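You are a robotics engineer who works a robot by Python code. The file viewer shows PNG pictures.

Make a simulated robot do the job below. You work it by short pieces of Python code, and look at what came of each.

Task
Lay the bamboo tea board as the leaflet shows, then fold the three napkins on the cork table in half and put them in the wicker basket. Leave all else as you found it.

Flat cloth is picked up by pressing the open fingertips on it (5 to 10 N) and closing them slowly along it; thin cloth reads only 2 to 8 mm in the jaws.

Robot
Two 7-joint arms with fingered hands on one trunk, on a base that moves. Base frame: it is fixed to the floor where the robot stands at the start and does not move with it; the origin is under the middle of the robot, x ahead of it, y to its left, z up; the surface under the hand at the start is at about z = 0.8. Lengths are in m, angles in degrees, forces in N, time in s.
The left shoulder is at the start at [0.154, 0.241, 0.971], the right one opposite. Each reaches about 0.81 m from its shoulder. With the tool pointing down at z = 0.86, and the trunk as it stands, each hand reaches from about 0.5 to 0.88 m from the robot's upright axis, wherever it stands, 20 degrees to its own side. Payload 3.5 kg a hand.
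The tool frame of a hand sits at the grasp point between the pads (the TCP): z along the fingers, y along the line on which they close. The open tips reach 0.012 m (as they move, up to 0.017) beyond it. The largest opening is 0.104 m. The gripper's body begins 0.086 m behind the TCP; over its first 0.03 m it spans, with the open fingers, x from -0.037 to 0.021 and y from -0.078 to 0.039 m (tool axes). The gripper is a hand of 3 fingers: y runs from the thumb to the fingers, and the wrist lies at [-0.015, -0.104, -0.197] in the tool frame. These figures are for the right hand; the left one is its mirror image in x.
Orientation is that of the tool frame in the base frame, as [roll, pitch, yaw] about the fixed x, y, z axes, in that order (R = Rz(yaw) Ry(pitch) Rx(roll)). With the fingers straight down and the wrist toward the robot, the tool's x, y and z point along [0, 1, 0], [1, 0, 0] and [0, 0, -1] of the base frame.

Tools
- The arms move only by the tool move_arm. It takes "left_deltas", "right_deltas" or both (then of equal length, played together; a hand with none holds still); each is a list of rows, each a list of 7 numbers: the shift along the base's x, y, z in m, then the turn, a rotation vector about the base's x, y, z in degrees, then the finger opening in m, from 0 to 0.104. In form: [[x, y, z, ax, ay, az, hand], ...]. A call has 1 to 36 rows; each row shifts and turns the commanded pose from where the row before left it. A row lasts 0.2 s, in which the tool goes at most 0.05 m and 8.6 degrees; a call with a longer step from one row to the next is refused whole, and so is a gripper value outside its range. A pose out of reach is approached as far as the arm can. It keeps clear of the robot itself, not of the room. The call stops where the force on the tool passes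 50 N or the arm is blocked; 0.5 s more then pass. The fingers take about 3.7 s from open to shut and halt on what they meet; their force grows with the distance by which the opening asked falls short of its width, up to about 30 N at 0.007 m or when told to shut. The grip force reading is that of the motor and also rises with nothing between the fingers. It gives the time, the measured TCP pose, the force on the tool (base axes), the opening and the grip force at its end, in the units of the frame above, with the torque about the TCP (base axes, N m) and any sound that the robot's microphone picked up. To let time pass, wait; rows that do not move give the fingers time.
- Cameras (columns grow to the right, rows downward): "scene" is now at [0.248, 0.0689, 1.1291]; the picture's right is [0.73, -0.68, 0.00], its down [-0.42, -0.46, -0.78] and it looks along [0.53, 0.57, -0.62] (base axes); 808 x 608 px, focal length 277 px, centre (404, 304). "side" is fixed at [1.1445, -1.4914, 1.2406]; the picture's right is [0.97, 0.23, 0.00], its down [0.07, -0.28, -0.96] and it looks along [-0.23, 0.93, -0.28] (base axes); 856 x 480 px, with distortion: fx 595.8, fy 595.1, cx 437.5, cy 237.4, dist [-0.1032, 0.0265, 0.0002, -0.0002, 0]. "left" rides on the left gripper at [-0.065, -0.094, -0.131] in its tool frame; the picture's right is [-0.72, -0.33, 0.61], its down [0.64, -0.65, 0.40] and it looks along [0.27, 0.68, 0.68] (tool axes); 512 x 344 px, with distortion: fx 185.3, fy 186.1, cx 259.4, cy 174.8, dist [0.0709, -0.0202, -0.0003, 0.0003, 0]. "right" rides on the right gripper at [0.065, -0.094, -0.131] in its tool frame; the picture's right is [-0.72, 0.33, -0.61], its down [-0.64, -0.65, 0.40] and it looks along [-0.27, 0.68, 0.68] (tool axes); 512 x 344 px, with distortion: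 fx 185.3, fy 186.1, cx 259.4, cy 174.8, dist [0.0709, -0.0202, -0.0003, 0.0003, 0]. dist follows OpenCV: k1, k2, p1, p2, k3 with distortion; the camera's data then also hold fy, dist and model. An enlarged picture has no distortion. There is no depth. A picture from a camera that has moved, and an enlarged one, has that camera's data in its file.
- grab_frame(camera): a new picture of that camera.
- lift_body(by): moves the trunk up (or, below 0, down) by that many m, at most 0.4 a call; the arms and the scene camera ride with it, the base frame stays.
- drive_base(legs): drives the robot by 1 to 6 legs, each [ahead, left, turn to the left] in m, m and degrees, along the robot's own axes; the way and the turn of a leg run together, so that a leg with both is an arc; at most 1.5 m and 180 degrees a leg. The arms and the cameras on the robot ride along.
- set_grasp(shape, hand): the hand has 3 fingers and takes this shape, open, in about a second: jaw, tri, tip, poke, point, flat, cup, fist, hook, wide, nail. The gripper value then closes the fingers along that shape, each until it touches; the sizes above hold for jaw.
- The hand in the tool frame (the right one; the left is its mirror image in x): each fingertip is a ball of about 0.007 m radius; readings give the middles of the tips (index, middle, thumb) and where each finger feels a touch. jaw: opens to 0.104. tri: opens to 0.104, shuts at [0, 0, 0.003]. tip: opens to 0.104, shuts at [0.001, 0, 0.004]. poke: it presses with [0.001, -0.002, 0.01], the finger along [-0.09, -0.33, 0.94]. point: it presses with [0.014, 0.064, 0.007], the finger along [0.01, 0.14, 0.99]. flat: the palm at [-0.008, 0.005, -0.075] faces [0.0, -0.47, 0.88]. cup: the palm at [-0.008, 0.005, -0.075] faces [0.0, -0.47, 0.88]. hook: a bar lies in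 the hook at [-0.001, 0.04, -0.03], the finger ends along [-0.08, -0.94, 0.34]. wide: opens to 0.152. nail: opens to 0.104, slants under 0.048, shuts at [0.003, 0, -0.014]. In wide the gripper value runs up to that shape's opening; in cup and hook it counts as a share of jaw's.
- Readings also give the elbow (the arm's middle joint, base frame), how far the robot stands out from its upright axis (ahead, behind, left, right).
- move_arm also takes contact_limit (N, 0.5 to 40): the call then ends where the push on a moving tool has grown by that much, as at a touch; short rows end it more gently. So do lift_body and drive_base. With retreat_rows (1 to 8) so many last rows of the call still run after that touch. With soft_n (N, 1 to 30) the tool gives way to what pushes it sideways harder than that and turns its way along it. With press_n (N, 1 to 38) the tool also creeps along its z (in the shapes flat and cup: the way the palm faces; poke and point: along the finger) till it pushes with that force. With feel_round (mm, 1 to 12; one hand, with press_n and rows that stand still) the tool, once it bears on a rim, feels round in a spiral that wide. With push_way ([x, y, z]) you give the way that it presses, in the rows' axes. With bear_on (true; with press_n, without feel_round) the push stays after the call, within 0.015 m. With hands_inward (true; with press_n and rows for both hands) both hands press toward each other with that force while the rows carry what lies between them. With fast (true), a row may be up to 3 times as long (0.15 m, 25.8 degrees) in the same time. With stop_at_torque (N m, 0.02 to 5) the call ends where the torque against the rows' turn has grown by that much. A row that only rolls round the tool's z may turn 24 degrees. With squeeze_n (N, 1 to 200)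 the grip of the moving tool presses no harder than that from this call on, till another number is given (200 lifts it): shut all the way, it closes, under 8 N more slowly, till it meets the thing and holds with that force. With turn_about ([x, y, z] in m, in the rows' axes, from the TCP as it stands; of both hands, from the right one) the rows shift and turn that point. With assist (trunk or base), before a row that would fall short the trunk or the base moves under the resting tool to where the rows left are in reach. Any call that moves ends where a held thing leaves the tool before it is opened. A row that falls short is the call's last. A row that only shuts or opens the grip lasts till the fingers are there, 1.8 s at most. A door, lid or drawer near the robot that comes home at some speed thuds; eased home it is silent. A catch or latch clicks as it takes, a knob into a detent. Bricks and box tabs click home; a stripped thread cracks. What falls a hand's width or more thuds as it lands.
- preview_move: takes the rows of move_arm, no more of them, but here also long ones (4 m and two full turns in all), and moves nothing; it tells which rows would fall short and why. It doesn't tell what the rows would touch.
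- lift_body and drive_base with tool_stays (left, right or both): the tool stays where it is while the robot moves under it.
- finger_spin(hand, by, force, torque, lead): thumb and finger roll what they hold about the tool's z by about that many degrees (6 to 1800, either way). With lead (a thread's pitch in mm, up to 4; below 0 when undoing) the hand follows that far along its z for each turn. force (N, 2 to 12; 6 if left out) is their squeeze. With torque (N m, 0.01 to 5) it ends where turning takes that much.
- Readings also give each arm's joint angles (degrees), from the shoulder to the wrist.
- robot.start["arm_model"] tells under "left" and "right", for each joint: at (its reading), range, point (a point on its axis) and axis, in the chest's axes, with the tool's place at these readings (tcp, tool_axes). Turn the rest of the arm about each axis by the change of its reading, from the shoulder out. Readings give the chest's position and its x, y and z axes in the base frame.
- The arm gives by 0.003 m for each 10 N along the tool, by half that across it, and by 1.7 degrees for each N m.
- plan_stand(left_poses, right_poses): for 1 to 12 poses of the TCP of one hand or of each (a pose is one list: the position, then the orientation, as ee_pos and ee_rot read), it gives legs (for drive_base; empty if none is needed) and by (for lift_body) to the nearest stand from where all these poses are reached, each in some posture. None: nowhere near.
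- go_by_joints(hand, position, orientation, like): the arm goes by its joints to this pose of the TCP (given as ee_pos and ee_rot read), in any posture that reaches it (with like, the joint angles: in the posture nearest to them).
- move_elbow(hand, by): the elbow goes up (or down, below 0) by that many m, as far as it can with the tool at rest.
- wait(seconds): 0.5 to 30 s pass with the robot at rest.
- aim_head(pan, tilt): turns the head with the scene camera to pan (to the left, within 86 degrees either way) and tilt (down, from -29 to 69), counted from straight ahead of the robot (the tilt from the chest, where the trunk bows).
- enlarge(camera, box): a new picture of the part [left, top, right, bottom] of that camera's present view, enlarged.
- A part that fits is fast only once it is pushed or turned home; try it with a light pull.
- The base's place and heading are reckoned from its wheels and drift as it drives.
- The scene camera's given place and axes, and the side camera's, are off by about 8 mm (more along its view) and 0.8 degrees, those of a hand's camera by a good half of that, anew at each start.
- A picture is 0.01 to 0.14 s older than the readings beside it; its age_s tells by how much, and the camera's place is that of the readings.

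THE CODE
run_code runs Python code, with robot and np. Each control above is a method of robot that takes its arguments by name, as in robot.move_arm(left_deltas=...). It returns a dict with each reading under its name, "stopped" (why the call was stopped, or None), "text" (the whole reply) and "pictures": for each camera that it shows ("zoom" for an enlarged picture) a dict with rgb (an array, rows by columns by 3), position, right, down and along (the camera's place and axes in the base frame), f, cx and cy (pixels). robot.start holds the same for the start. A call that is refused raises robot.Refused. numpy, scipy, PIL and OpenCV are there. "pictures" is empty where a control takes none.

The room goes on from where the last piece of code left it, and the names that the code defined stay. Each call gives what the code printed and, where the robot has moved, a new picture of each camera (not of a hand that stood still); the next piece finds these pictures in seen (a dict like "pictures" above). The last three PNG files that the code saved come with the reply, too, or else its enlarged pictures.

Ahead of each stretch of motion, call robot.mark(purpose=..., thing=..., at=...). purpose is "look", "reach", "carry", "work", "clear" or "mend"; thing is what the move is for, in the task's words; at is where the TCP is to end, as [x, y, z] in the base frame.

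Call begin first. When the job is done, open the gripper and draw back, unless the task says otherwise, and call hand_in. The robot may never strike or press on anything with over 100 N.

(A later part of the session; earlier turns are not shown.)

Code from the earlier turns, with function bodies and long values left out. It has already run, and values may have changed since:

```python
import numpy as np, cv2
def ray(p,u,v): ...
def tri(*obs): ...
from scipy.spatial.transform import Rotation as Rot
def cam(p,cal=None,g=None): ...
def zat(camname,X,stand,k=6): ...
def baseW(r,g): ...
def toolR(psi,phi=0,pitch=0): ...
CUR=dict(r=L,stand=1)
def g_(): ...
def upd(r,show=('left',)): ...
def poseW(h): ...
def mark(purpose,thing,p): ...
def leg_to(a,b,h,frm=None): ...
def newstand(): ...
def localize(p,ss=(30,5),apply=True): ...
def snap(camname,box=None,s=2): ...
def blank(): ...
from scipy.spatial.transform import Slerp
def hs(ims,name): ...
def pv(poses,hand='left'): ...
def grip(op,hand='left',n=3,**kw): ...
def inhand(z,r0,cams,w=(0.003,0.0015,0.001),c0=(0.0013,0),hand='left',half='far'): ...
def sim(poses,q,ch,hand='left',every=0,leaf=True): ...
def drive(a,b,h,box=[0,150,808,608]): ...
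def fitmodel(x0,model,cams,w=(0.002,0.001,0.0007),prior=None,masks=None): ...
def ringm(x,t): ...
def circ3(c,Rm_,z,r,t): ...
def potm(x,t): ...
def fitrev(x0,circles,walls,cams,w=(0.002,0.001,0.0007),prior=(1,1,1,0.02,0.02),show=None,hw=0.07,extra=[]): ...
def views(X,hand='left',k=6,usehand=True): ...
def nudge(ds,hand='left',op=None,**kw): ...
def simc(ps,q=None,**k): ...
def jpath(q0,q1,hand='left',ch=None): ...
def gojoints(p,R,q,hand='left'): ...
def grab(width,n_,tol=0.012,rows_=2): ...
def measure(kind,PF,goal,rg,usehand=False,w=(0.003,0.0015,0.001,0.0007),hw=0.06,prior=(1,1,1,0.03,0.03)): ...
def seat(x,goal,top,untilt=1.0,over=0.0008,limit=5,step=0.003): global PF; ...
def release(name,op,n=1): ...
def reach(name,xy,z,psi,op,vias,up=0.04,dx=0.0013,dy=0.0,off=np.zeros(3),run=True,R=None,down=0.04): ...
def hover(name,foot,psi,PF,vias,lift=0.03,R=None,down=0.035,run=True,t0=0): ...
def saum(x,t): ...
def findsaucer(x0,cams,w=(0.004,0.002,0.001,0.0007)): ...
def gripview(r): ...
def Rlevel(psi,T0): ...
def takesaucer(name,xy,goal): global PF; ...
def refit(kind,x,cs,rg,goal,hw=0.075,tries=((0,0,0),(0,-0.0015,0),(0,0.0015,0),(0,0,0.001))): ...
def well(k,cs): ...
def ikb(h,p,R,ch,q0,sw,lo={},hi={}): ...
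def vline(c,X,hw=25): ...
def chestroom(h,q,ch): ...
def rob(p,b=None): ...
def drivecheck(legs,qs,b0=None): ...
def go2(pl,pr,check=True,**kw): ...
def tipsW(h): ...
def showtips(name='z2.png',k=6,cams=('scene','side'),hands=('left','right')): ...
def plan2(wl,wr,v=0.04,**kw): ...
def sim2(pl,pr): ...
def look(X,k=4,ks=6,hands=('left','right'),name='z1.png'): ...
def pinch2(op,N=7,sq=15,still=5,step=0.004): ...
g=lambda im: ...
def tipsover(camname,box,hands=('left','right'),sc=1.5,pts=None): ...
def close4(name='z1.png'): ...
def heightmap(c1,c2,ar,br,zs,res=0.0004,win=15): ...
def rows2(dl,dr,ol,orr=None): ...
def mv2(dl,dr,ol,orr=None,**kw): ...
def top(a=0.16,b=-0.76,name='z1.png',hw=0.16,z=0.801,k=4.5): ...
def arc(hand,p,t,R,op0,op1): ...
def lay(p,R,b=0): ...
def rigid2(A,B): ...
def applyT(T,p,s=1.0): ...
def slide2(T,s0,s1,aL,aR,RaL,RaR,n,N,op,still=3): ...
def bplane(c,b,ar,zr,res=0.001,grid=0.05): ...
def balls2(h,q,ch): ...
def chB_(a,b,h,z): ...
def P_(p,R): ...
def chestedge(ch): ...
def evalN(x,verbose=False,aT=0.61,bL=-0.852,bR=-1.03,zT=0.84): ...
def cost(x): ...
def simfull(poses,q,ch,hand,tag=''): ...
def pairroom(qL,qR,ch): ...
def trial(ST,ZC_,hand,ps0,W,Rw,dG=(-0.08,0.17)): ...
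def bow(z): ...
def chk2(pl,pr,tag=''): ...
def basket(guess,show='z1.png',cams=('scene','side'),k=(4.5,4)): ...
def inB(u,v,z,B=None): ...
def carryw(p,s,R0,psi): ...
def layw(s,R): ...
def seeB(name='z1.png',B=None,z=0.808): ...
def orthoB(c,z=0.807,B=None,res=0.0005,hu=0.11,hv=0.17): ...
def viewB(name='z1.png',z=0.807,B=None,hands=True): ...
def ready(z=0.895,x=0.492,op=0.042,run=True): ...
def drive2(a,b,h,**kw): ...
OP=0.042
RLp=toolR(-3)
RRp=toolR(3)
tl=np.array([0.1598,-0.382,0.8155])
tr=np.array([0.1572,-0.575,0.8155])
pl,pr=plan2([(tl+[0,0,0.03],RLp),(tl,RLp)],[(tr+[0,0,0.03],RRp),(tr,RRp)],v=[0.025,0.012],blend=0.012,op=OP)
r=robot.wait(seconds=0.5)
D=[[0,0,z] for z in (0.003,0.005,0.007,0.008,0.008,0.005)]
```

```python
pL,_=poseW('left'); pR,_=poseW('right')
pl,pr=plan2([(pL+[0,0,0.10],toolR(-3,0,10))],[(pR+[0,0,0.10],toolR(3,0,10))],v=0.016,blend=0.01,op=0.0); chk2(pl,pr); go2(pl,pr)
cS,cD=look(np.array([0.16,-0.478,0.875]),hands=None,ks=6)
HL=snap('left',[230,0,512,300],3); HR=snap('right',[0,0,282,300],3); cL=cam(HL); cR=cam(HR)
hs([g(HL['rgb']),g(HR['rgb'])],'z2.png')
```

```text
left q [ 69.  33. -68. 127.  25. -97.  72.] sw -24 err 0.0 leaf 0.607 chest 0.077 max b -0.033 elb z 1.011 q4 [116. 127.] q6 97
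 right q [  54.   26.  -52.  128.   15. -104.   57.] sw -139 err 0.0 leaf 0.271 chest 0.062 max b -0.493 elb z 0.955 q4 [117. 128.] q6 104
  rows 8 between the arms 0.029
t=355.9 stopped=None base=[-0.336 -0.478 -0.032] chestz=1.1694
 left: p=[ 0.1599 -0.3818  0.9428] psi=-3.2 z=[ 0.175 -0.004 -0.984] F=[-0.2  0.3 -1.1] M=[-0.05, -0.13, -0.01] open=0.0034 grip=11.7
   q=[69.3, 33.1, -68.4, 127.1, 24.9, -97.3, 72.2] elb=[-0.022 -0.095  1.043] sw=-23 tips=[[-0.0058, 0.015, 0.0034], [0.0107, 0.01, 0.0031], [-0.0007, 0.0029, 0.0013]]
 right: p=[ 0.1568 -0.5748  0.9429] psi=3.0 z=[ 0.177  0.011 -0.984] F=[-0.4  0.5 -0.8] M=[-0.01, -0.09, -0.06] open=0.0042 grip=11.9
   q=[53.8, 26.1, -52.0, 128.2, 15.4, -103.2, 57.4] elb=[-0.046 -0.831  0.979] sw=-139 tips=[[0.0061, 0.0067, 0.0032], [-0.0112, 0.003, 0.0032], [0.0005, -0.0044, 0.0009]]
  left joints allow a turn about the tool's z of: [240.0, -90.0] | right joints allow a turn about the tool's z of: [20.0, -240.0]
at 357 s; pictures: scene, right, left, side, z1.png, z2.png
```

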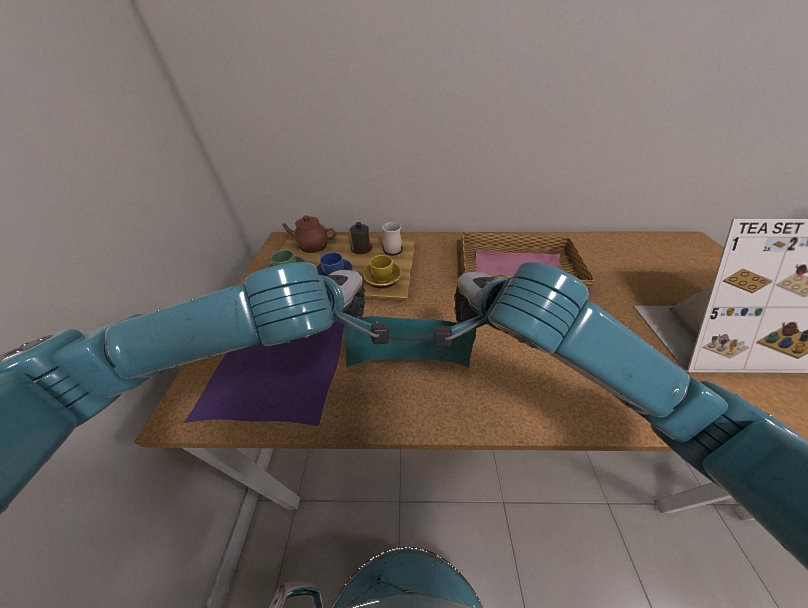

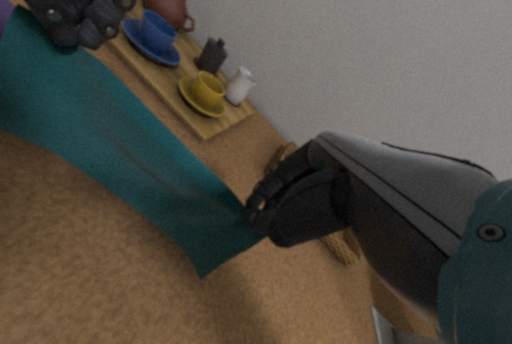

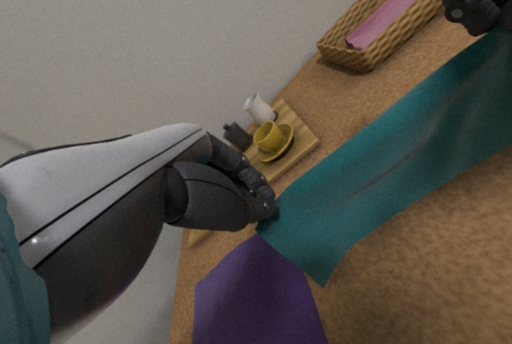

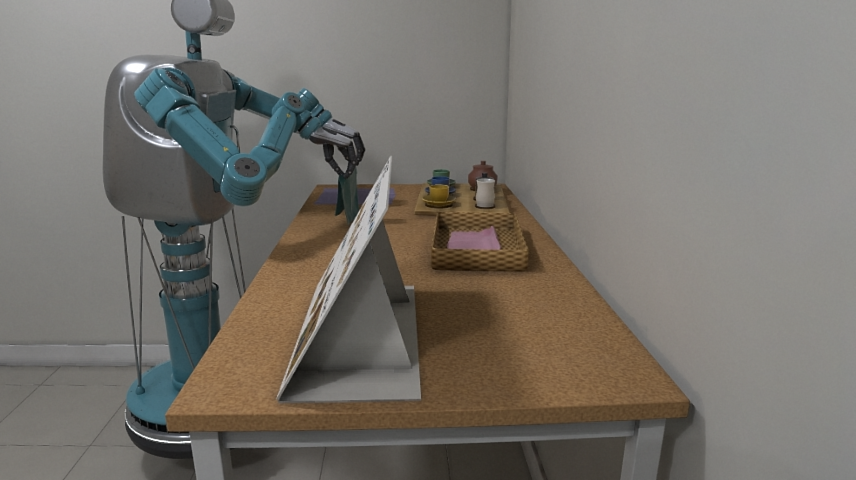

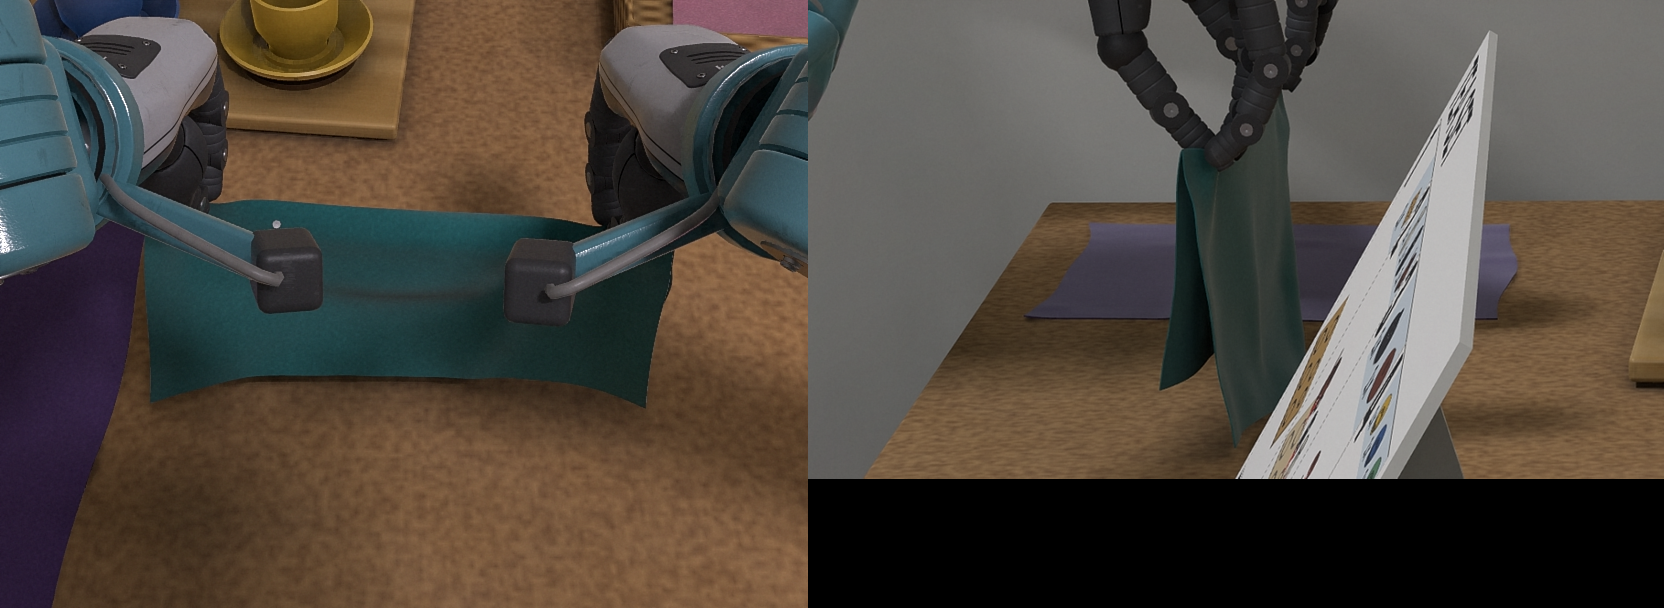

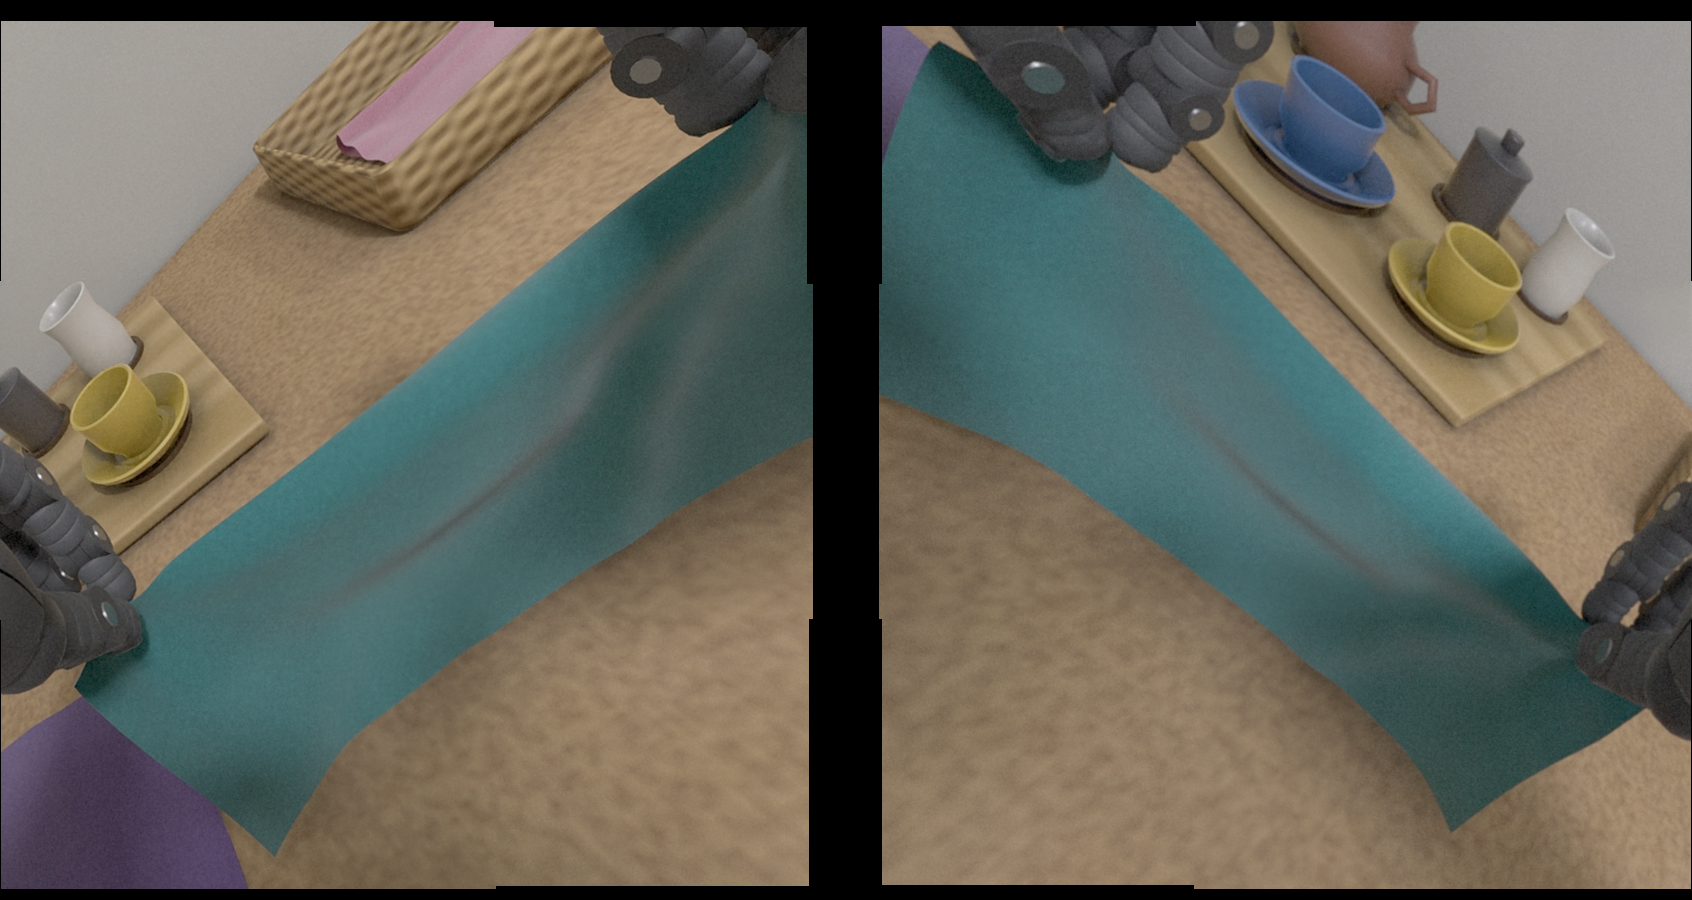

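```python
w0=HL['rgb'].shape[1]
print('FR',tri((cS,646,407),(cR,1452-w0,831),(cD,352,390)))
print('FL',tri((cS,151,403),(cL,276,856)))
def atb(c,u,v,b): o,d=ray(c,u,v); return o+d*(b-o[1])/d[1]
print('BR',[np.round(atb(cD,429,446,b),3) for b in (-0.59,-0.60,-0.61)])
```

```text
FR (array([ 0.1306, -0.5969,  0.8328]), [0.0005, 0.0005, 0.0002])
FL (array([ 0.1309, -0.3538,  0.8332]), [0.0012, 0.0012])
BR [array([ 0.164, -0.59 ,  0.804]), array([ 0.165, -0.6  ,  0.807]), array([ 0.165, -0.61 ,  0.81 ])]
at 357 s; pictures: none, as the robot has not moved
```

```python
pL,_=poseW('left'); pR,_=poseW('right')
def layt(p,psi,path): 
    n=len(path); return [(np.array([p[0]+da,p[1],z]),toolR(psi,0,10-7*(i+1)/n)) for i,(da,z) in enumerate(path)]
path=((0.012,0.936),(0.024,0.914),(0.05,0.888),(0.092,0.85),(0.120,0.823))
pl,pr=plan2(layt(pL,-3,path),layt(pR,3,path),v=[0.008,0.010,0.012,0.014,0.012],blend=0.006,op=0.0); chk2(pl,pr)
mark('work','teal napkin',pl[-1][0]); go2(pl,pr)
top(a=0.22,b=-0.478,k=4);
```

```text
left q [ 67.  23. -71.  85.  27. -69.  59.] sw -23 err 0.0 leaf 0.59 chest 0.06 max b -0.033 elb z 1.021 q4 [ 85. 126.] q6 97
 right q [ 56.  19. -54.  86.  18. -74.  48.] sw -139 err 0.0 leaf 0.271 chest 0.047 max b -0.493 elb z 0.974 q4 [ 86. 127.] q6 103
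  rows 16 between the arms 0.03
t=360.8 stopped=None base=[-0.336 -0.478 -0.032] chestz=1.1696
 left: p=[ 0.2792 -0.3814  0.8229] psi=-3.0 z=[ 0.057 -0.007 -0.998] F=[-0.1  0.2 -0.4] M=[-0.06, -0.05, 0.0] open=0.0034 grip=12.3
   q=[66.6, 23.5, -71.1, 85.4, 26.4, -68.5, 59.4] elb=[-0.011 -0.142  1.02 ] sw=-23 tips=[[-0.0058, 0.015, 0.0034], [0.0107, 0.01, 0.0031], [-0.0007, 0.0029, 0.0013]]
 right: p=[ 0.277  -0.5745  0.8231] psi=3.1 z=[ 0.052  0.001 -0.999] F=[-0.   0.4 -0.3] M=[-0.04, -0.01, -0.02] open=0.0042 grip=11.5
   q=[55.7, 18.6, -54.1, 86.1, 17.9, -74.0, 47.7] elb=[-0.032 -0.792  0.977] sw=-139 tips=[[0.0061, 0.0067, 0.0032], [-0.0112, 0.003, 0.0032], [0.0005, -0.0044, 0.0009]]
  left joints allow a turn about the tool's z of: [90.0, -90.0] | right joints allow a turn about the tool's z of: [90.0, -100.0]
at 361 s; pictures: scene, right, left, side, z1.png
```

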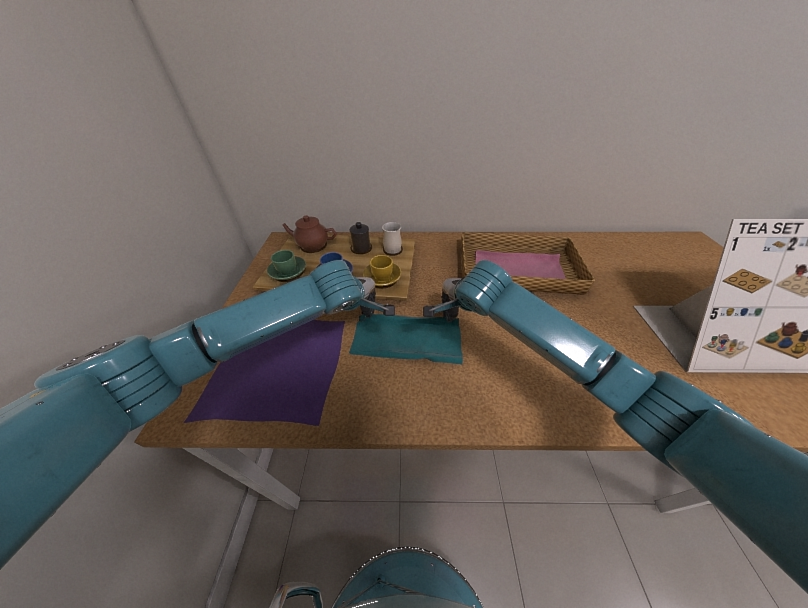

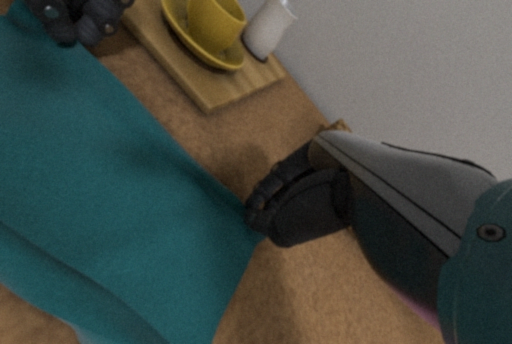

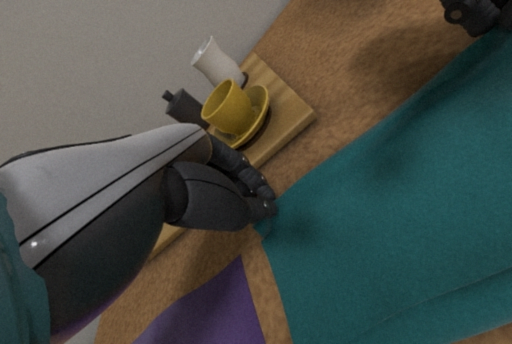

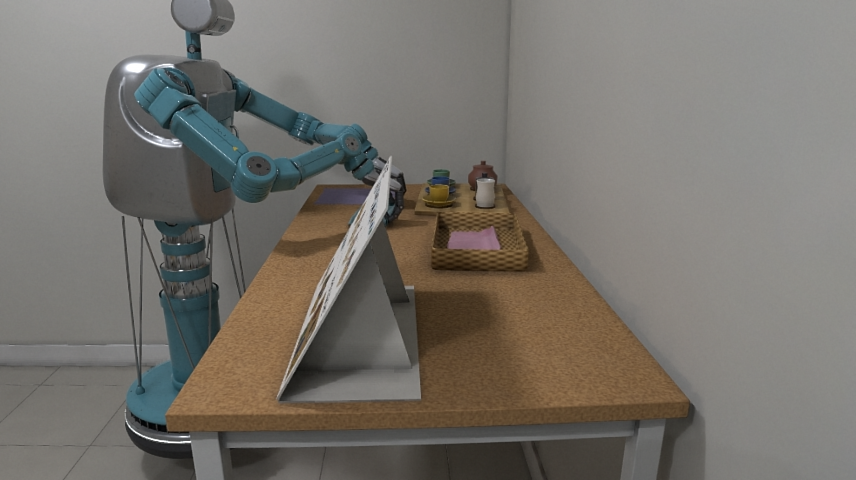

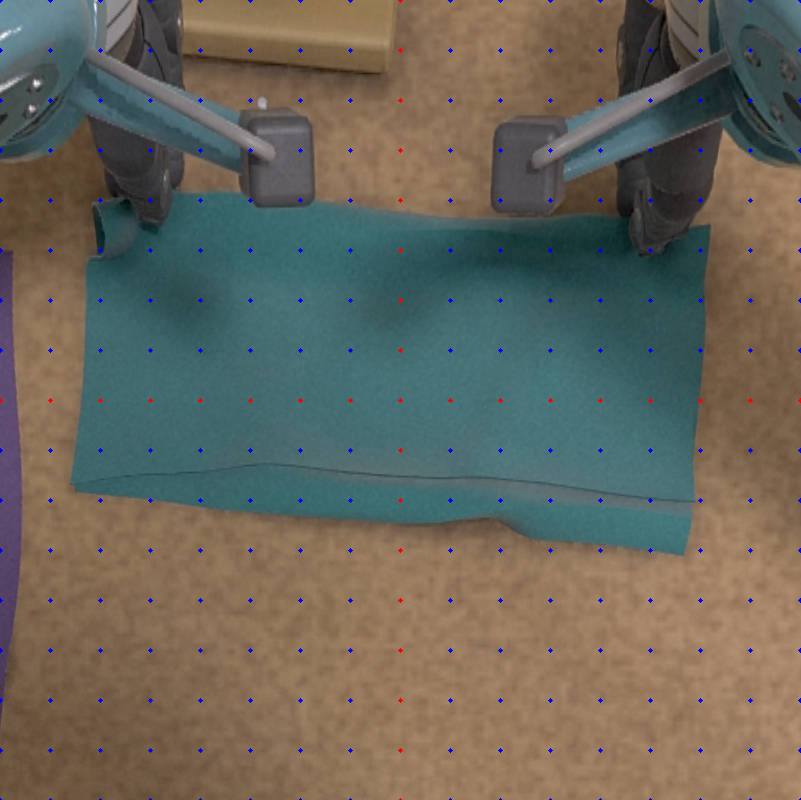

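```python
a=zat('side',np.array([0.19,-0.53,0.81]),-1,12); b=zat('scene',np.array([0.18,-0.54,0.80]),CUR['stand'],8); hs([g(a['rgb']),g(b['rgb'])],'z1.png')
hs([cv2.resize(g(robot.enlarge(camera=h,box=[330,220,512,344] if h=='left' else [0,220,182,344])['pictures']['zoom']['rgb']),None,fx=1.5,fy=1.5) for h in ('left','right')],'z2.png')
```

```text
at 361 s; pictures: z1.png, z2.png
```

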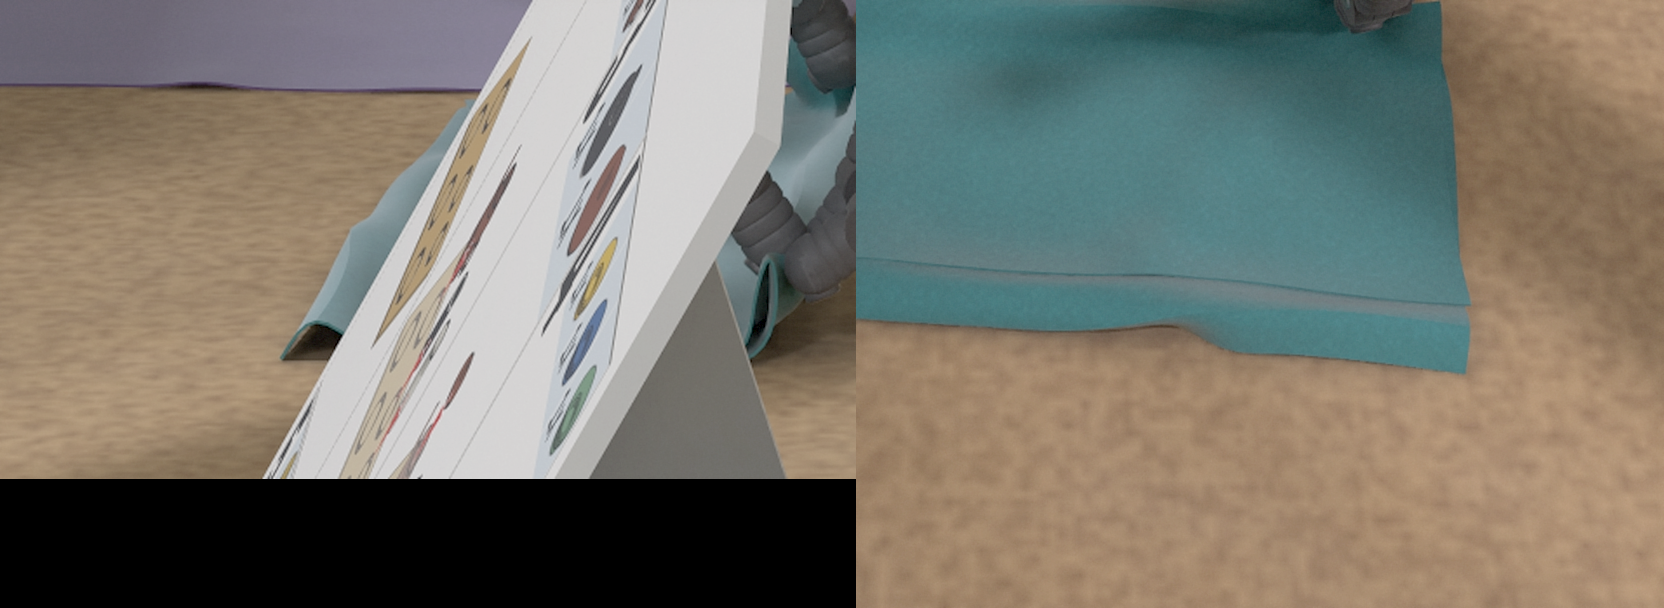

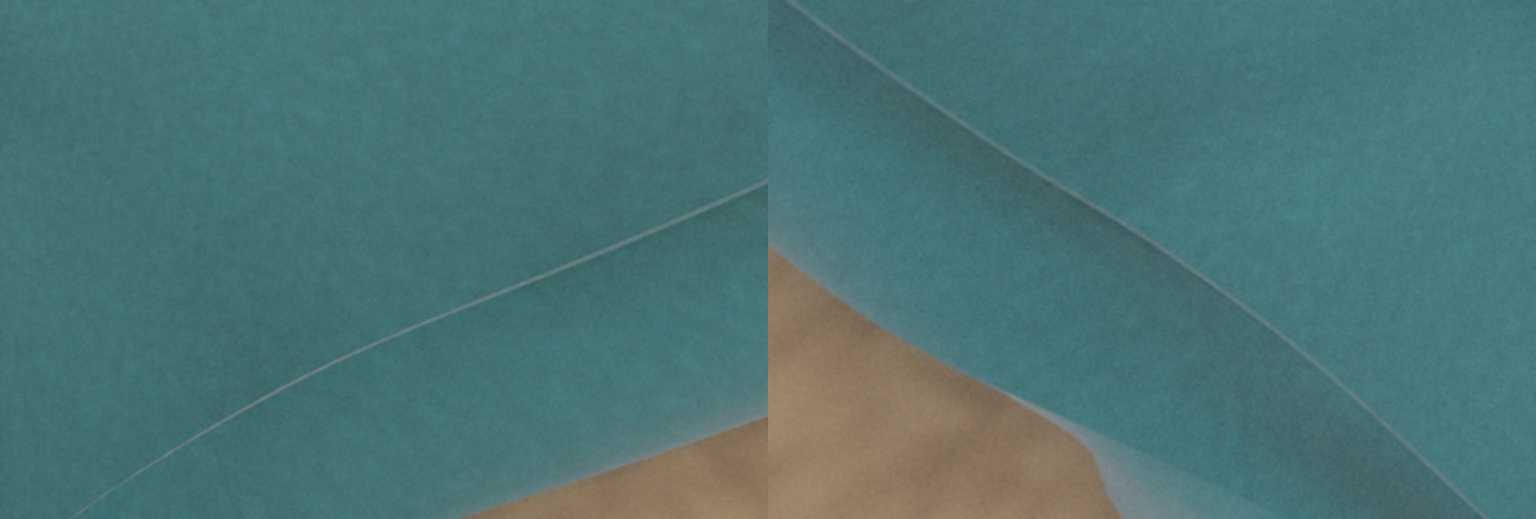

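```python
look(np.array([0.21,-0.475,0.81]))
top(0.16,-0.475,'z3.png',hw=0.2,k=3.5)
print(poseW('left'),poseW('right'))
print(CUR['r']['text'])
```

```text
(array([ 0.2792, -0.3814,  0.8229]), array([[ 0.0529,  0.997 ,  0.0573],
       [ 0.9986, -0.0526, -0.0065],
       [-0.0035,  0.0576, -0.9983]])) (array([ 0.277 , -0.5745,  0.8231]), array([[-0.0535,  0.9972,  0.0524],
       [ 0.9986,  0.0535,  0.0011],
       [-0.0017,  0.0523, -0.9986]]))
t: 360.8
left_ee_pos: [0.6134, 0.1851, 0.8229]
left_ee_rot: [176.7, 0.2, 100.5]
left_contact_force: [-0.2, 0.2, -0.4]
left_torque: [-0.06, -0.05, 0.0]
left_opening: 0.0034
left_finger_force: 12.3
left_shape: jaw
left_fingertips: [[-0.0058, 0.015, 0.0034], [0.0107, 0.01, 0.0031], [-0.0007, 0.0029, 0.0013]]
left_joint angles: [66.6, 23.5, -71.1, 85.4, 26.4, -68.5, 59.4]
left_elbow: [0.275, 0.35, 1.02]
right_ee_pos: [0.6564, -0.0032, 0.8231]
right_ee_rot: [177.0, 0.1, 106.6]
right_contact_force: [-0.1, 0.4, -0.3]
right_torque: [-0.04, -0.01, -0.02]
right_opening: 0.0042
right_finger_force: 11.5
right_shape: jaw
right_fingertips: [[0.0061, 0.0067, 0.0032], [-0.0112, 0.003, 0.0032], [0.0005, -0.0044, 0.0009]]
right_joint angles: [55.7, 18.6, -54.1, 86.1, 17.9, -74.0, 47.7]
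right_elbow: [0.407, -0.287, 0.977]
left joints allow a turn about the tool's z of: [90.0, -90.0]
right joints allow a turn about the tool's z of: [90.0, -100.0]
trunk travel left (down, up): [-0.263, 0.491]
robot x, y, heading: [0.0376, -0.0528, 13.5]
stands out: [0.66, 0.24, 0.41, 0.39]
chest position: [0.0952, -0.0395, 1.1696]
chest axes: [[0.9593, 0.2338, -0.1583], [-0.2367, 0.9716, 0.0], [0.1538, 0.0375, 0.9874]]
head pan, tilt: [0.0, 45.1]
at 361 s; pictures: z1.png, z2.png, z3.png
```

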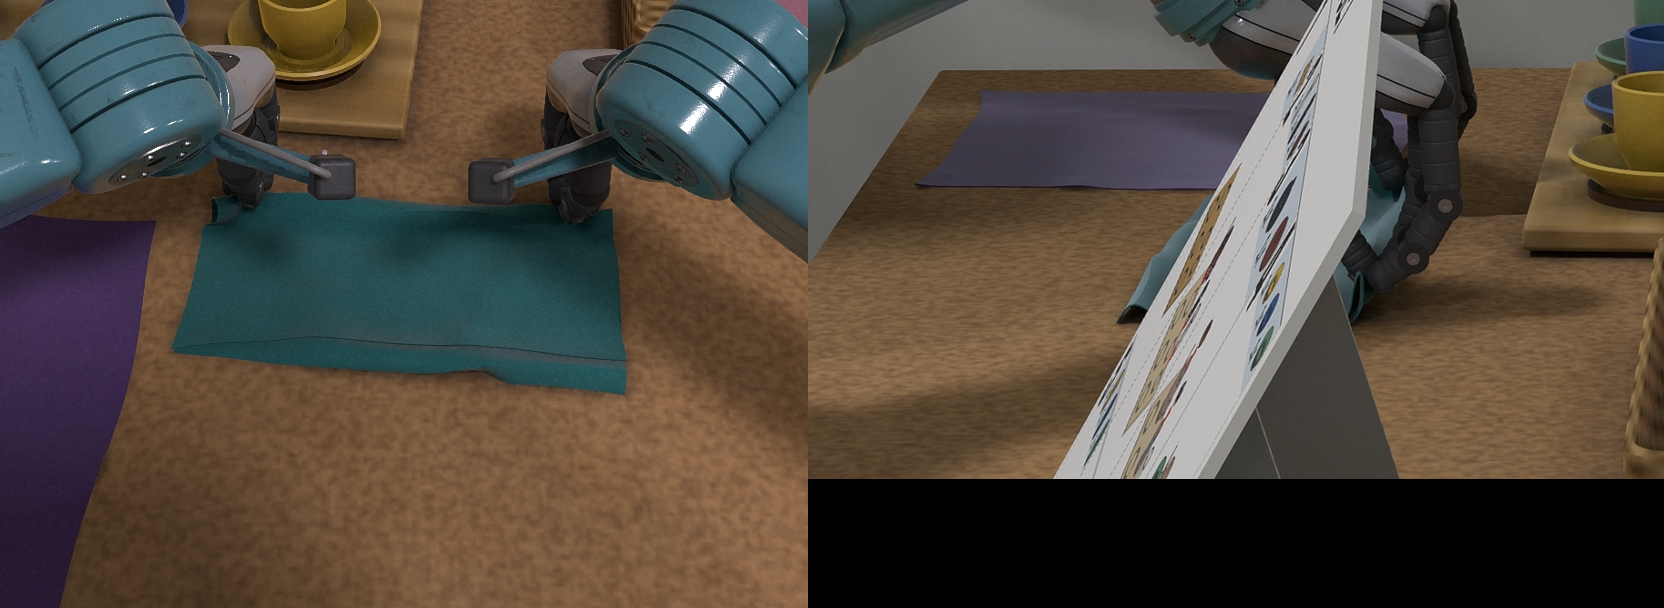

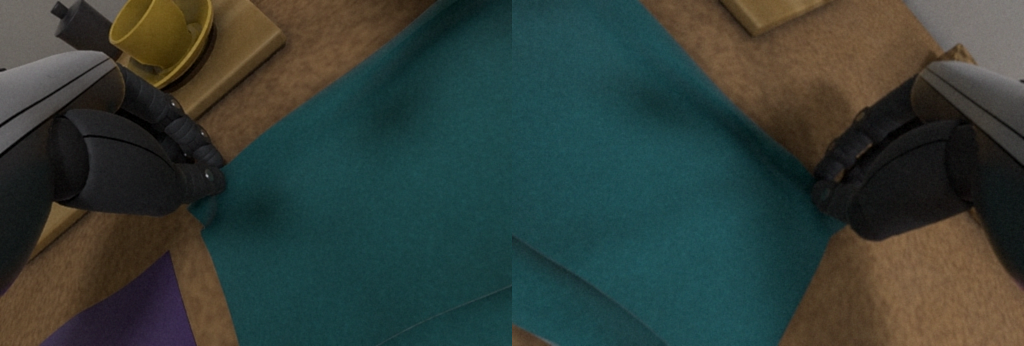

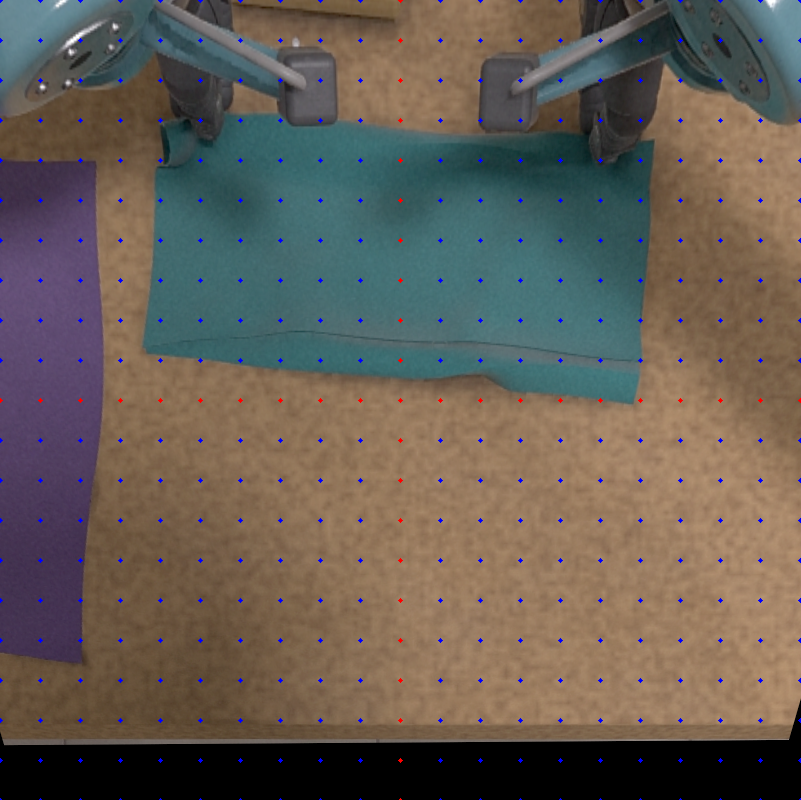

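```python
pL,RL=poseW('left'); pR,RR_=poseW('right')
# clearance of the fingers to the board and saucer
print('tips',np.round(tipsW('left'),3))
tL=pL+[0.036,0,0.002]; tR=pR+[0.036,0,0.002]
pl,pr=plan2([(tL,RL)],[(tR,RR_)],v=0.012,blend=0.008,op=0.0)
chk2(pl,pr)
mark('mend','teal napkin',(tL+tR)/2)
go2(pl,pr)
look(np.array([0.24,-0.475,0.81]))
top(0.2,-0.475,'z3.png',hw=0.2,k=3.5)
```

```text
tips [[ 0.294 -0.388  0.82 ]
 [ 0.29  -0.371  0.82 ]
 [ 0.282 -0.382  0.822]]
 left q [ 69.  19. -71.  74.  29. -64.  54.] sw -24 err 0.0 leaf 0.59 chest 0.052 max b -0.081 elb z 1.02 q4 [74. 85.] q6 68
 right q [ 60.  15. -54.  75.  20. -69.  44.] sw -139 err 0.0 leaf 0.289 chest 0.041 max b -0.493 elb z 0.978 q4 [75. 85.] q6 74
  rows 5 between the arms 0.03
t=362.2 stopped=None base=[-0.336 -0.478 -0.032] chestz=1.1696
 left: p=[ 0.3161 -0.3817  0.8252] psi=-3.0 z=[ 0.057 -0.007 -0.998] F=[-1.1  0.1 -0.7] M=[0.0, -0.18, 0.02] open=0.0034 grip=12.2
   q=[69.2, 19.0, -70.0, 73.7, 29.2, -63.7, 53.9] elb=[ 0.002 -0.165  1.028] sw=-24 tips=[[-0.0058, 0.015, 0.0034], [0.0107, 0.01, 0.0031], [-0.0007, 0.0029, 0.0013]]
 right: p=[ 0.313  -0.5743  0.8248] psi=3.1 z=[ 0.052  0.001 -0.999] F=[-0.4  0.4 -0.2] M=[-0.04, -0.07, -0.04] open=0.0042 grip=12.3
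   q=[59.7, 14.7, -53.2, 74.8, 19.7, -69.2, 43.6] elb=[-0.016 -0.772  0.991] sw=-139 tips=[[0.0061, 0.0067, 0.0032], [-0.0112, 0.003, 0.0032], [0.0005, -0.0044, 0.0009]]
  left joints allow a turn about the tool's z of: [70.0, -70.0] | right joints allow a turn about the tool's z of: [70.0, -80.0]
at 362 s; pictures: scene, right, left, side, z1.png, z2.png, z3.png
```

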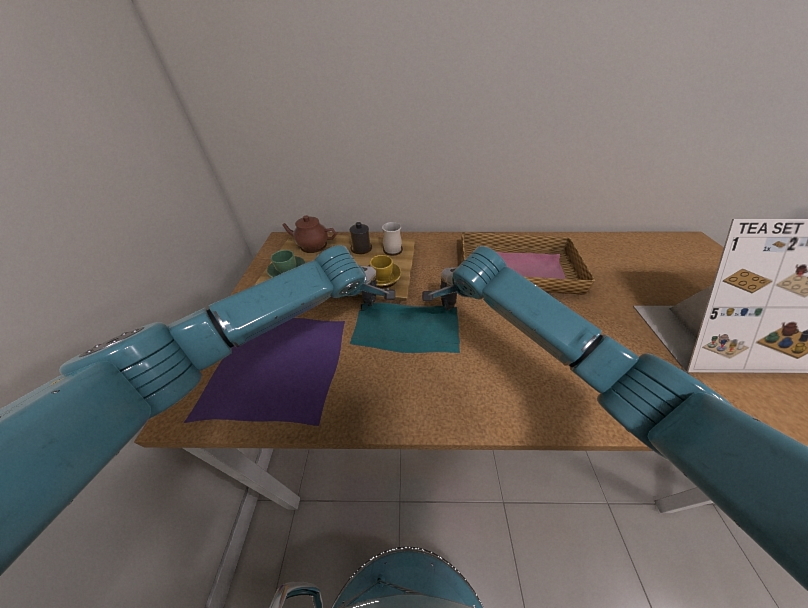

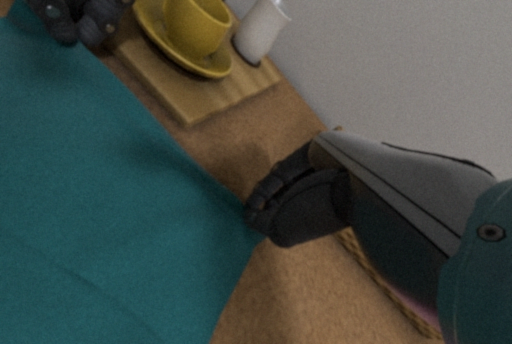

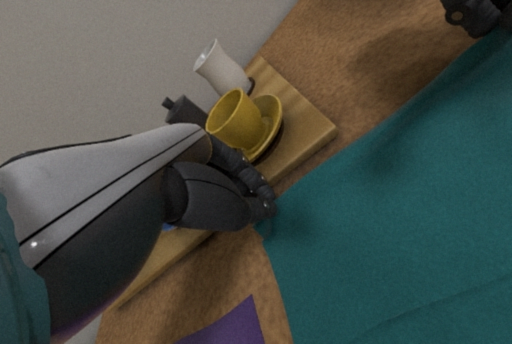

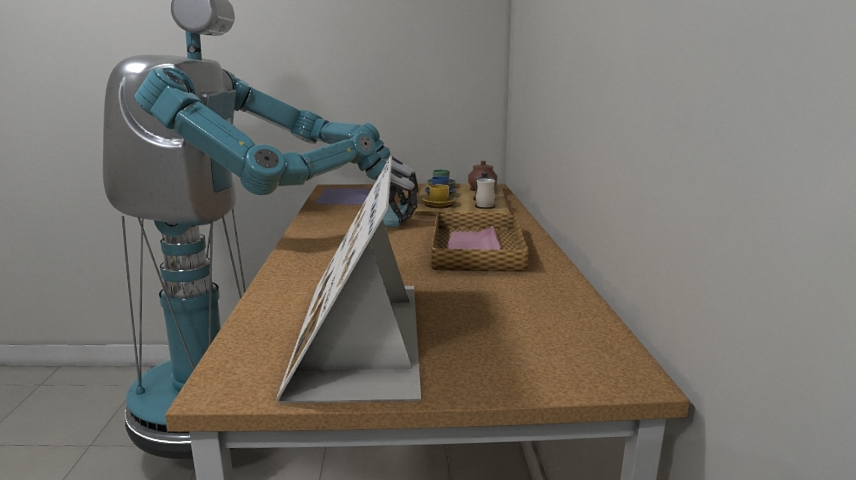

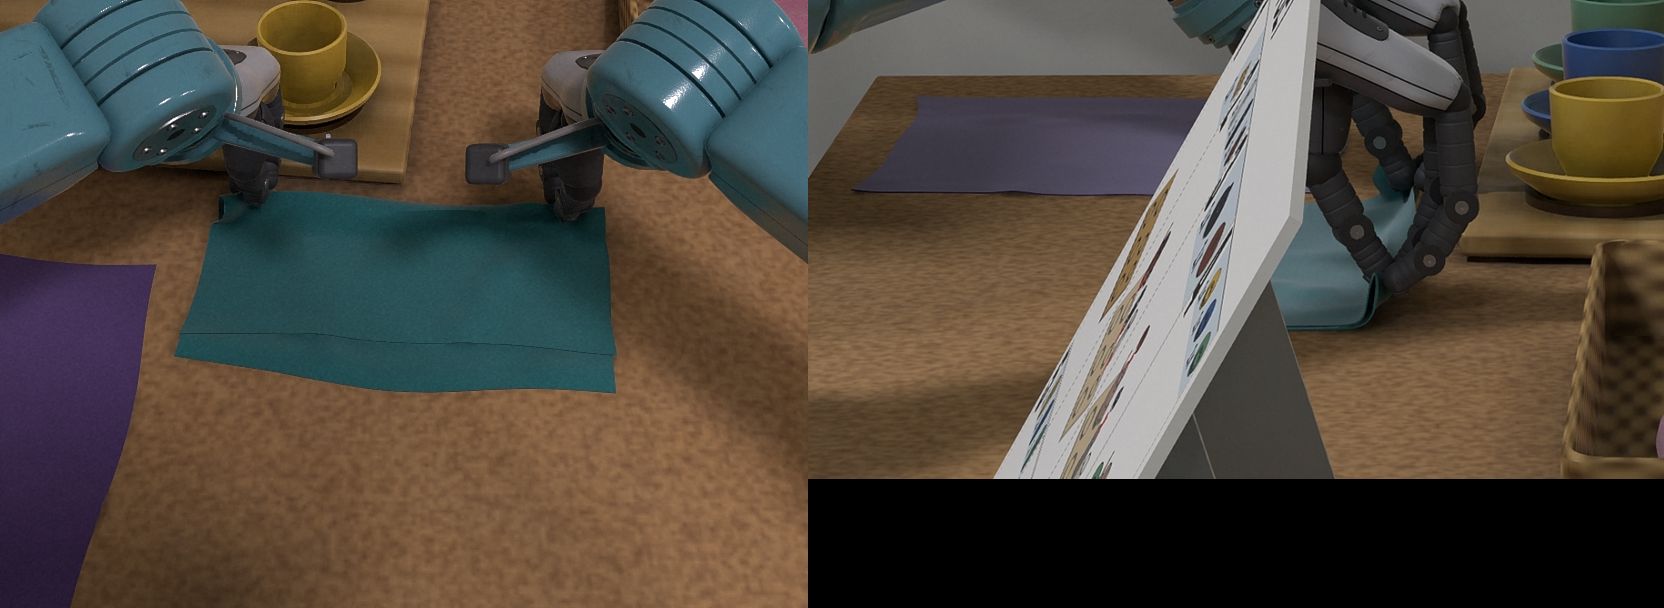

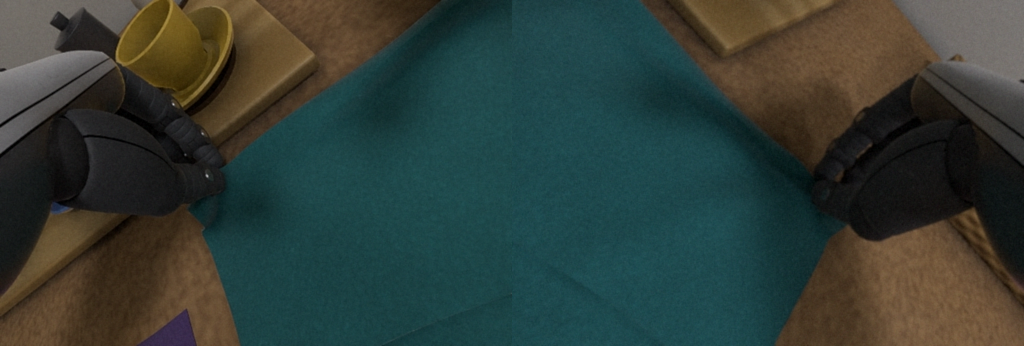

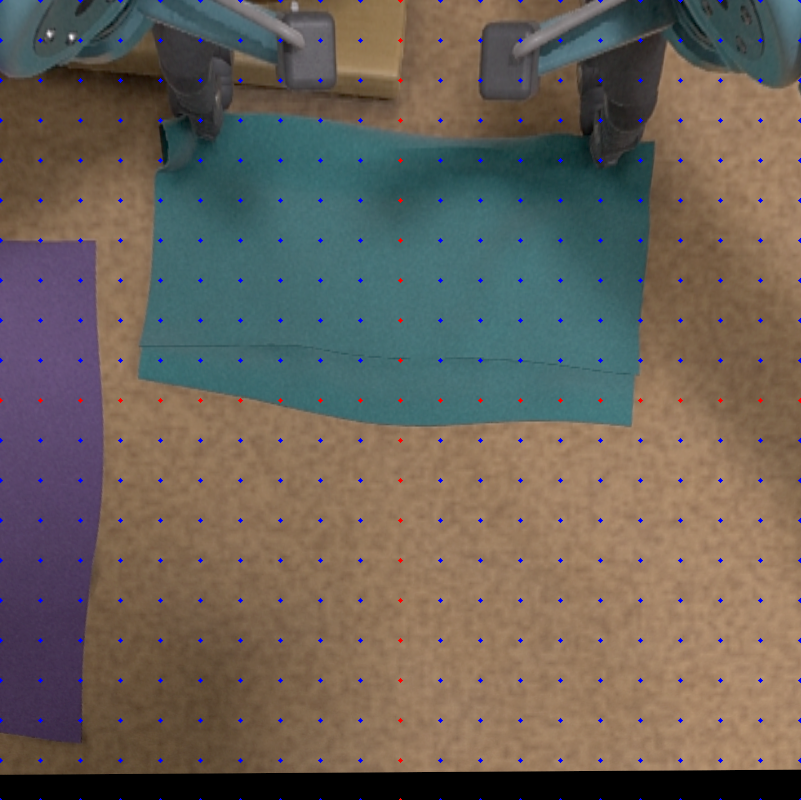

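```python
close4('z1.png')
```

```text
at 362 s; pictures: z1.png
```

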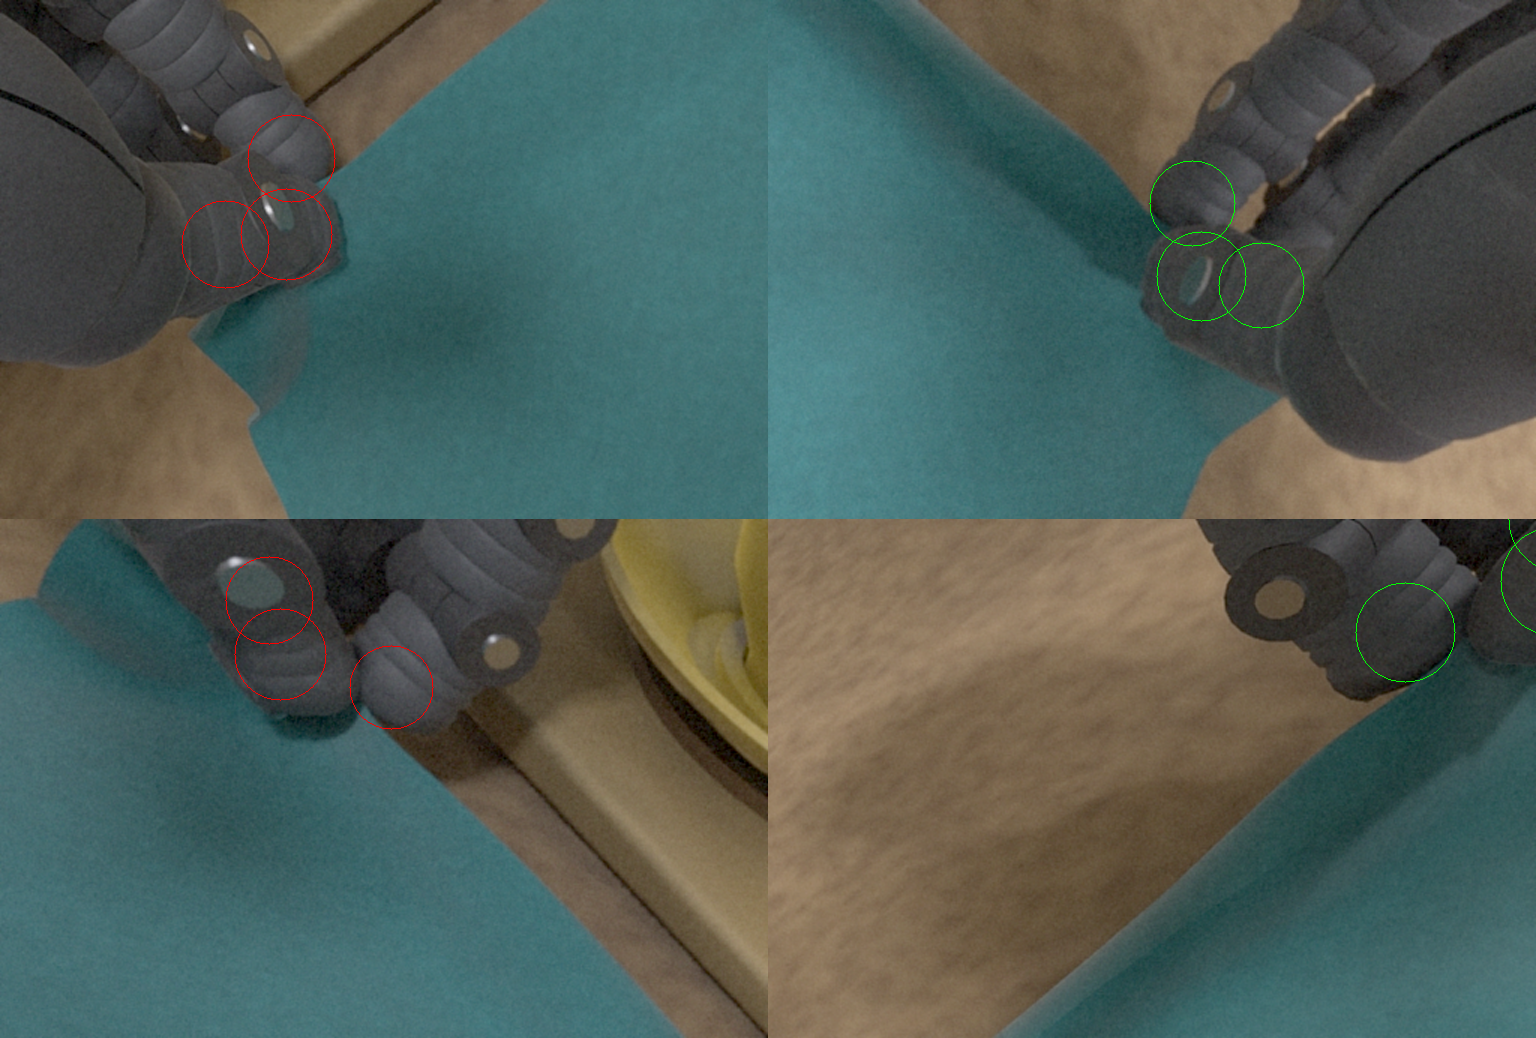

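```python
pL,RL=poseW('left'); pR,RR_=poseW('right')
mark('clear','teal napkin',(pL+pR)/2+[-0.006,0,0.032])
D=[[0,0,-0.002],[-0.001,0,0],[-0.001,0,0],[-0.001,0,0.002],[-0.001,0,0.005],[-0.001,0,0.008],[-0.001,0,0.010],[0,0,0.009]]
O=[0.008,0.014,0.020,0.026,0.03,0.03,0.03,0.03]
mv2(D,D,O)
look(np.array([0.26,-0.475,0.81]))
c=top(0.22,-0.475,'z3.png',hw=0.16,k=4.5)
```

```text
t=364.3 stopped=None base=[-0.336 -0.478 -0.032] chestz=1.1699
 left: p=[ 0.3099 -0.381   0.8567] psi=-3.0 z=[ 0.055 -0.008 -0.998] F=[-0.3  0.4 -1. ] M=[-0.06, -0.14, -0.01] open=0.0302 grip=0.0
   q=[71.8, 21.0, -69.9, 79.0, 31.6, -68.2, 54.7] elb=[ 0.005 -0.154  1.042] sw=-23 tips=[[-0.006, 0.0212, 0.0032], [0.0121, 0.022, 0.0043], [0.0001, -0.0218, 0.0027]]
 right: p=[ 0.3066 -0.5743  0.8568] psi=3.1 z=[ 0.052  0.001 -0.999] F=[-0.1 -0.3 -0.2] M=[0.06, -0.01, 0.02] open=0.0291 grip=0.1
   q=[61.0, 15.9, -51.9, 80.1, 21.0, -74.7, 43.5] elb=[-0.012 -0.779  0.998] sw=-138 tips=[[0.0062, 0.0218, 0.0052], [-0.0108, 0.0223, 0.004], [-0.0004, -0.0227, 0.0031]]
  left joints allow a turn about the tool's z of: [80.0, -70.0] | right joints allow a turn about the tool's z of: [80.0, -80.0]
[]
at 364 s; pictures: scene, right, left, side, z1.png, z2.png, z3.png
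```

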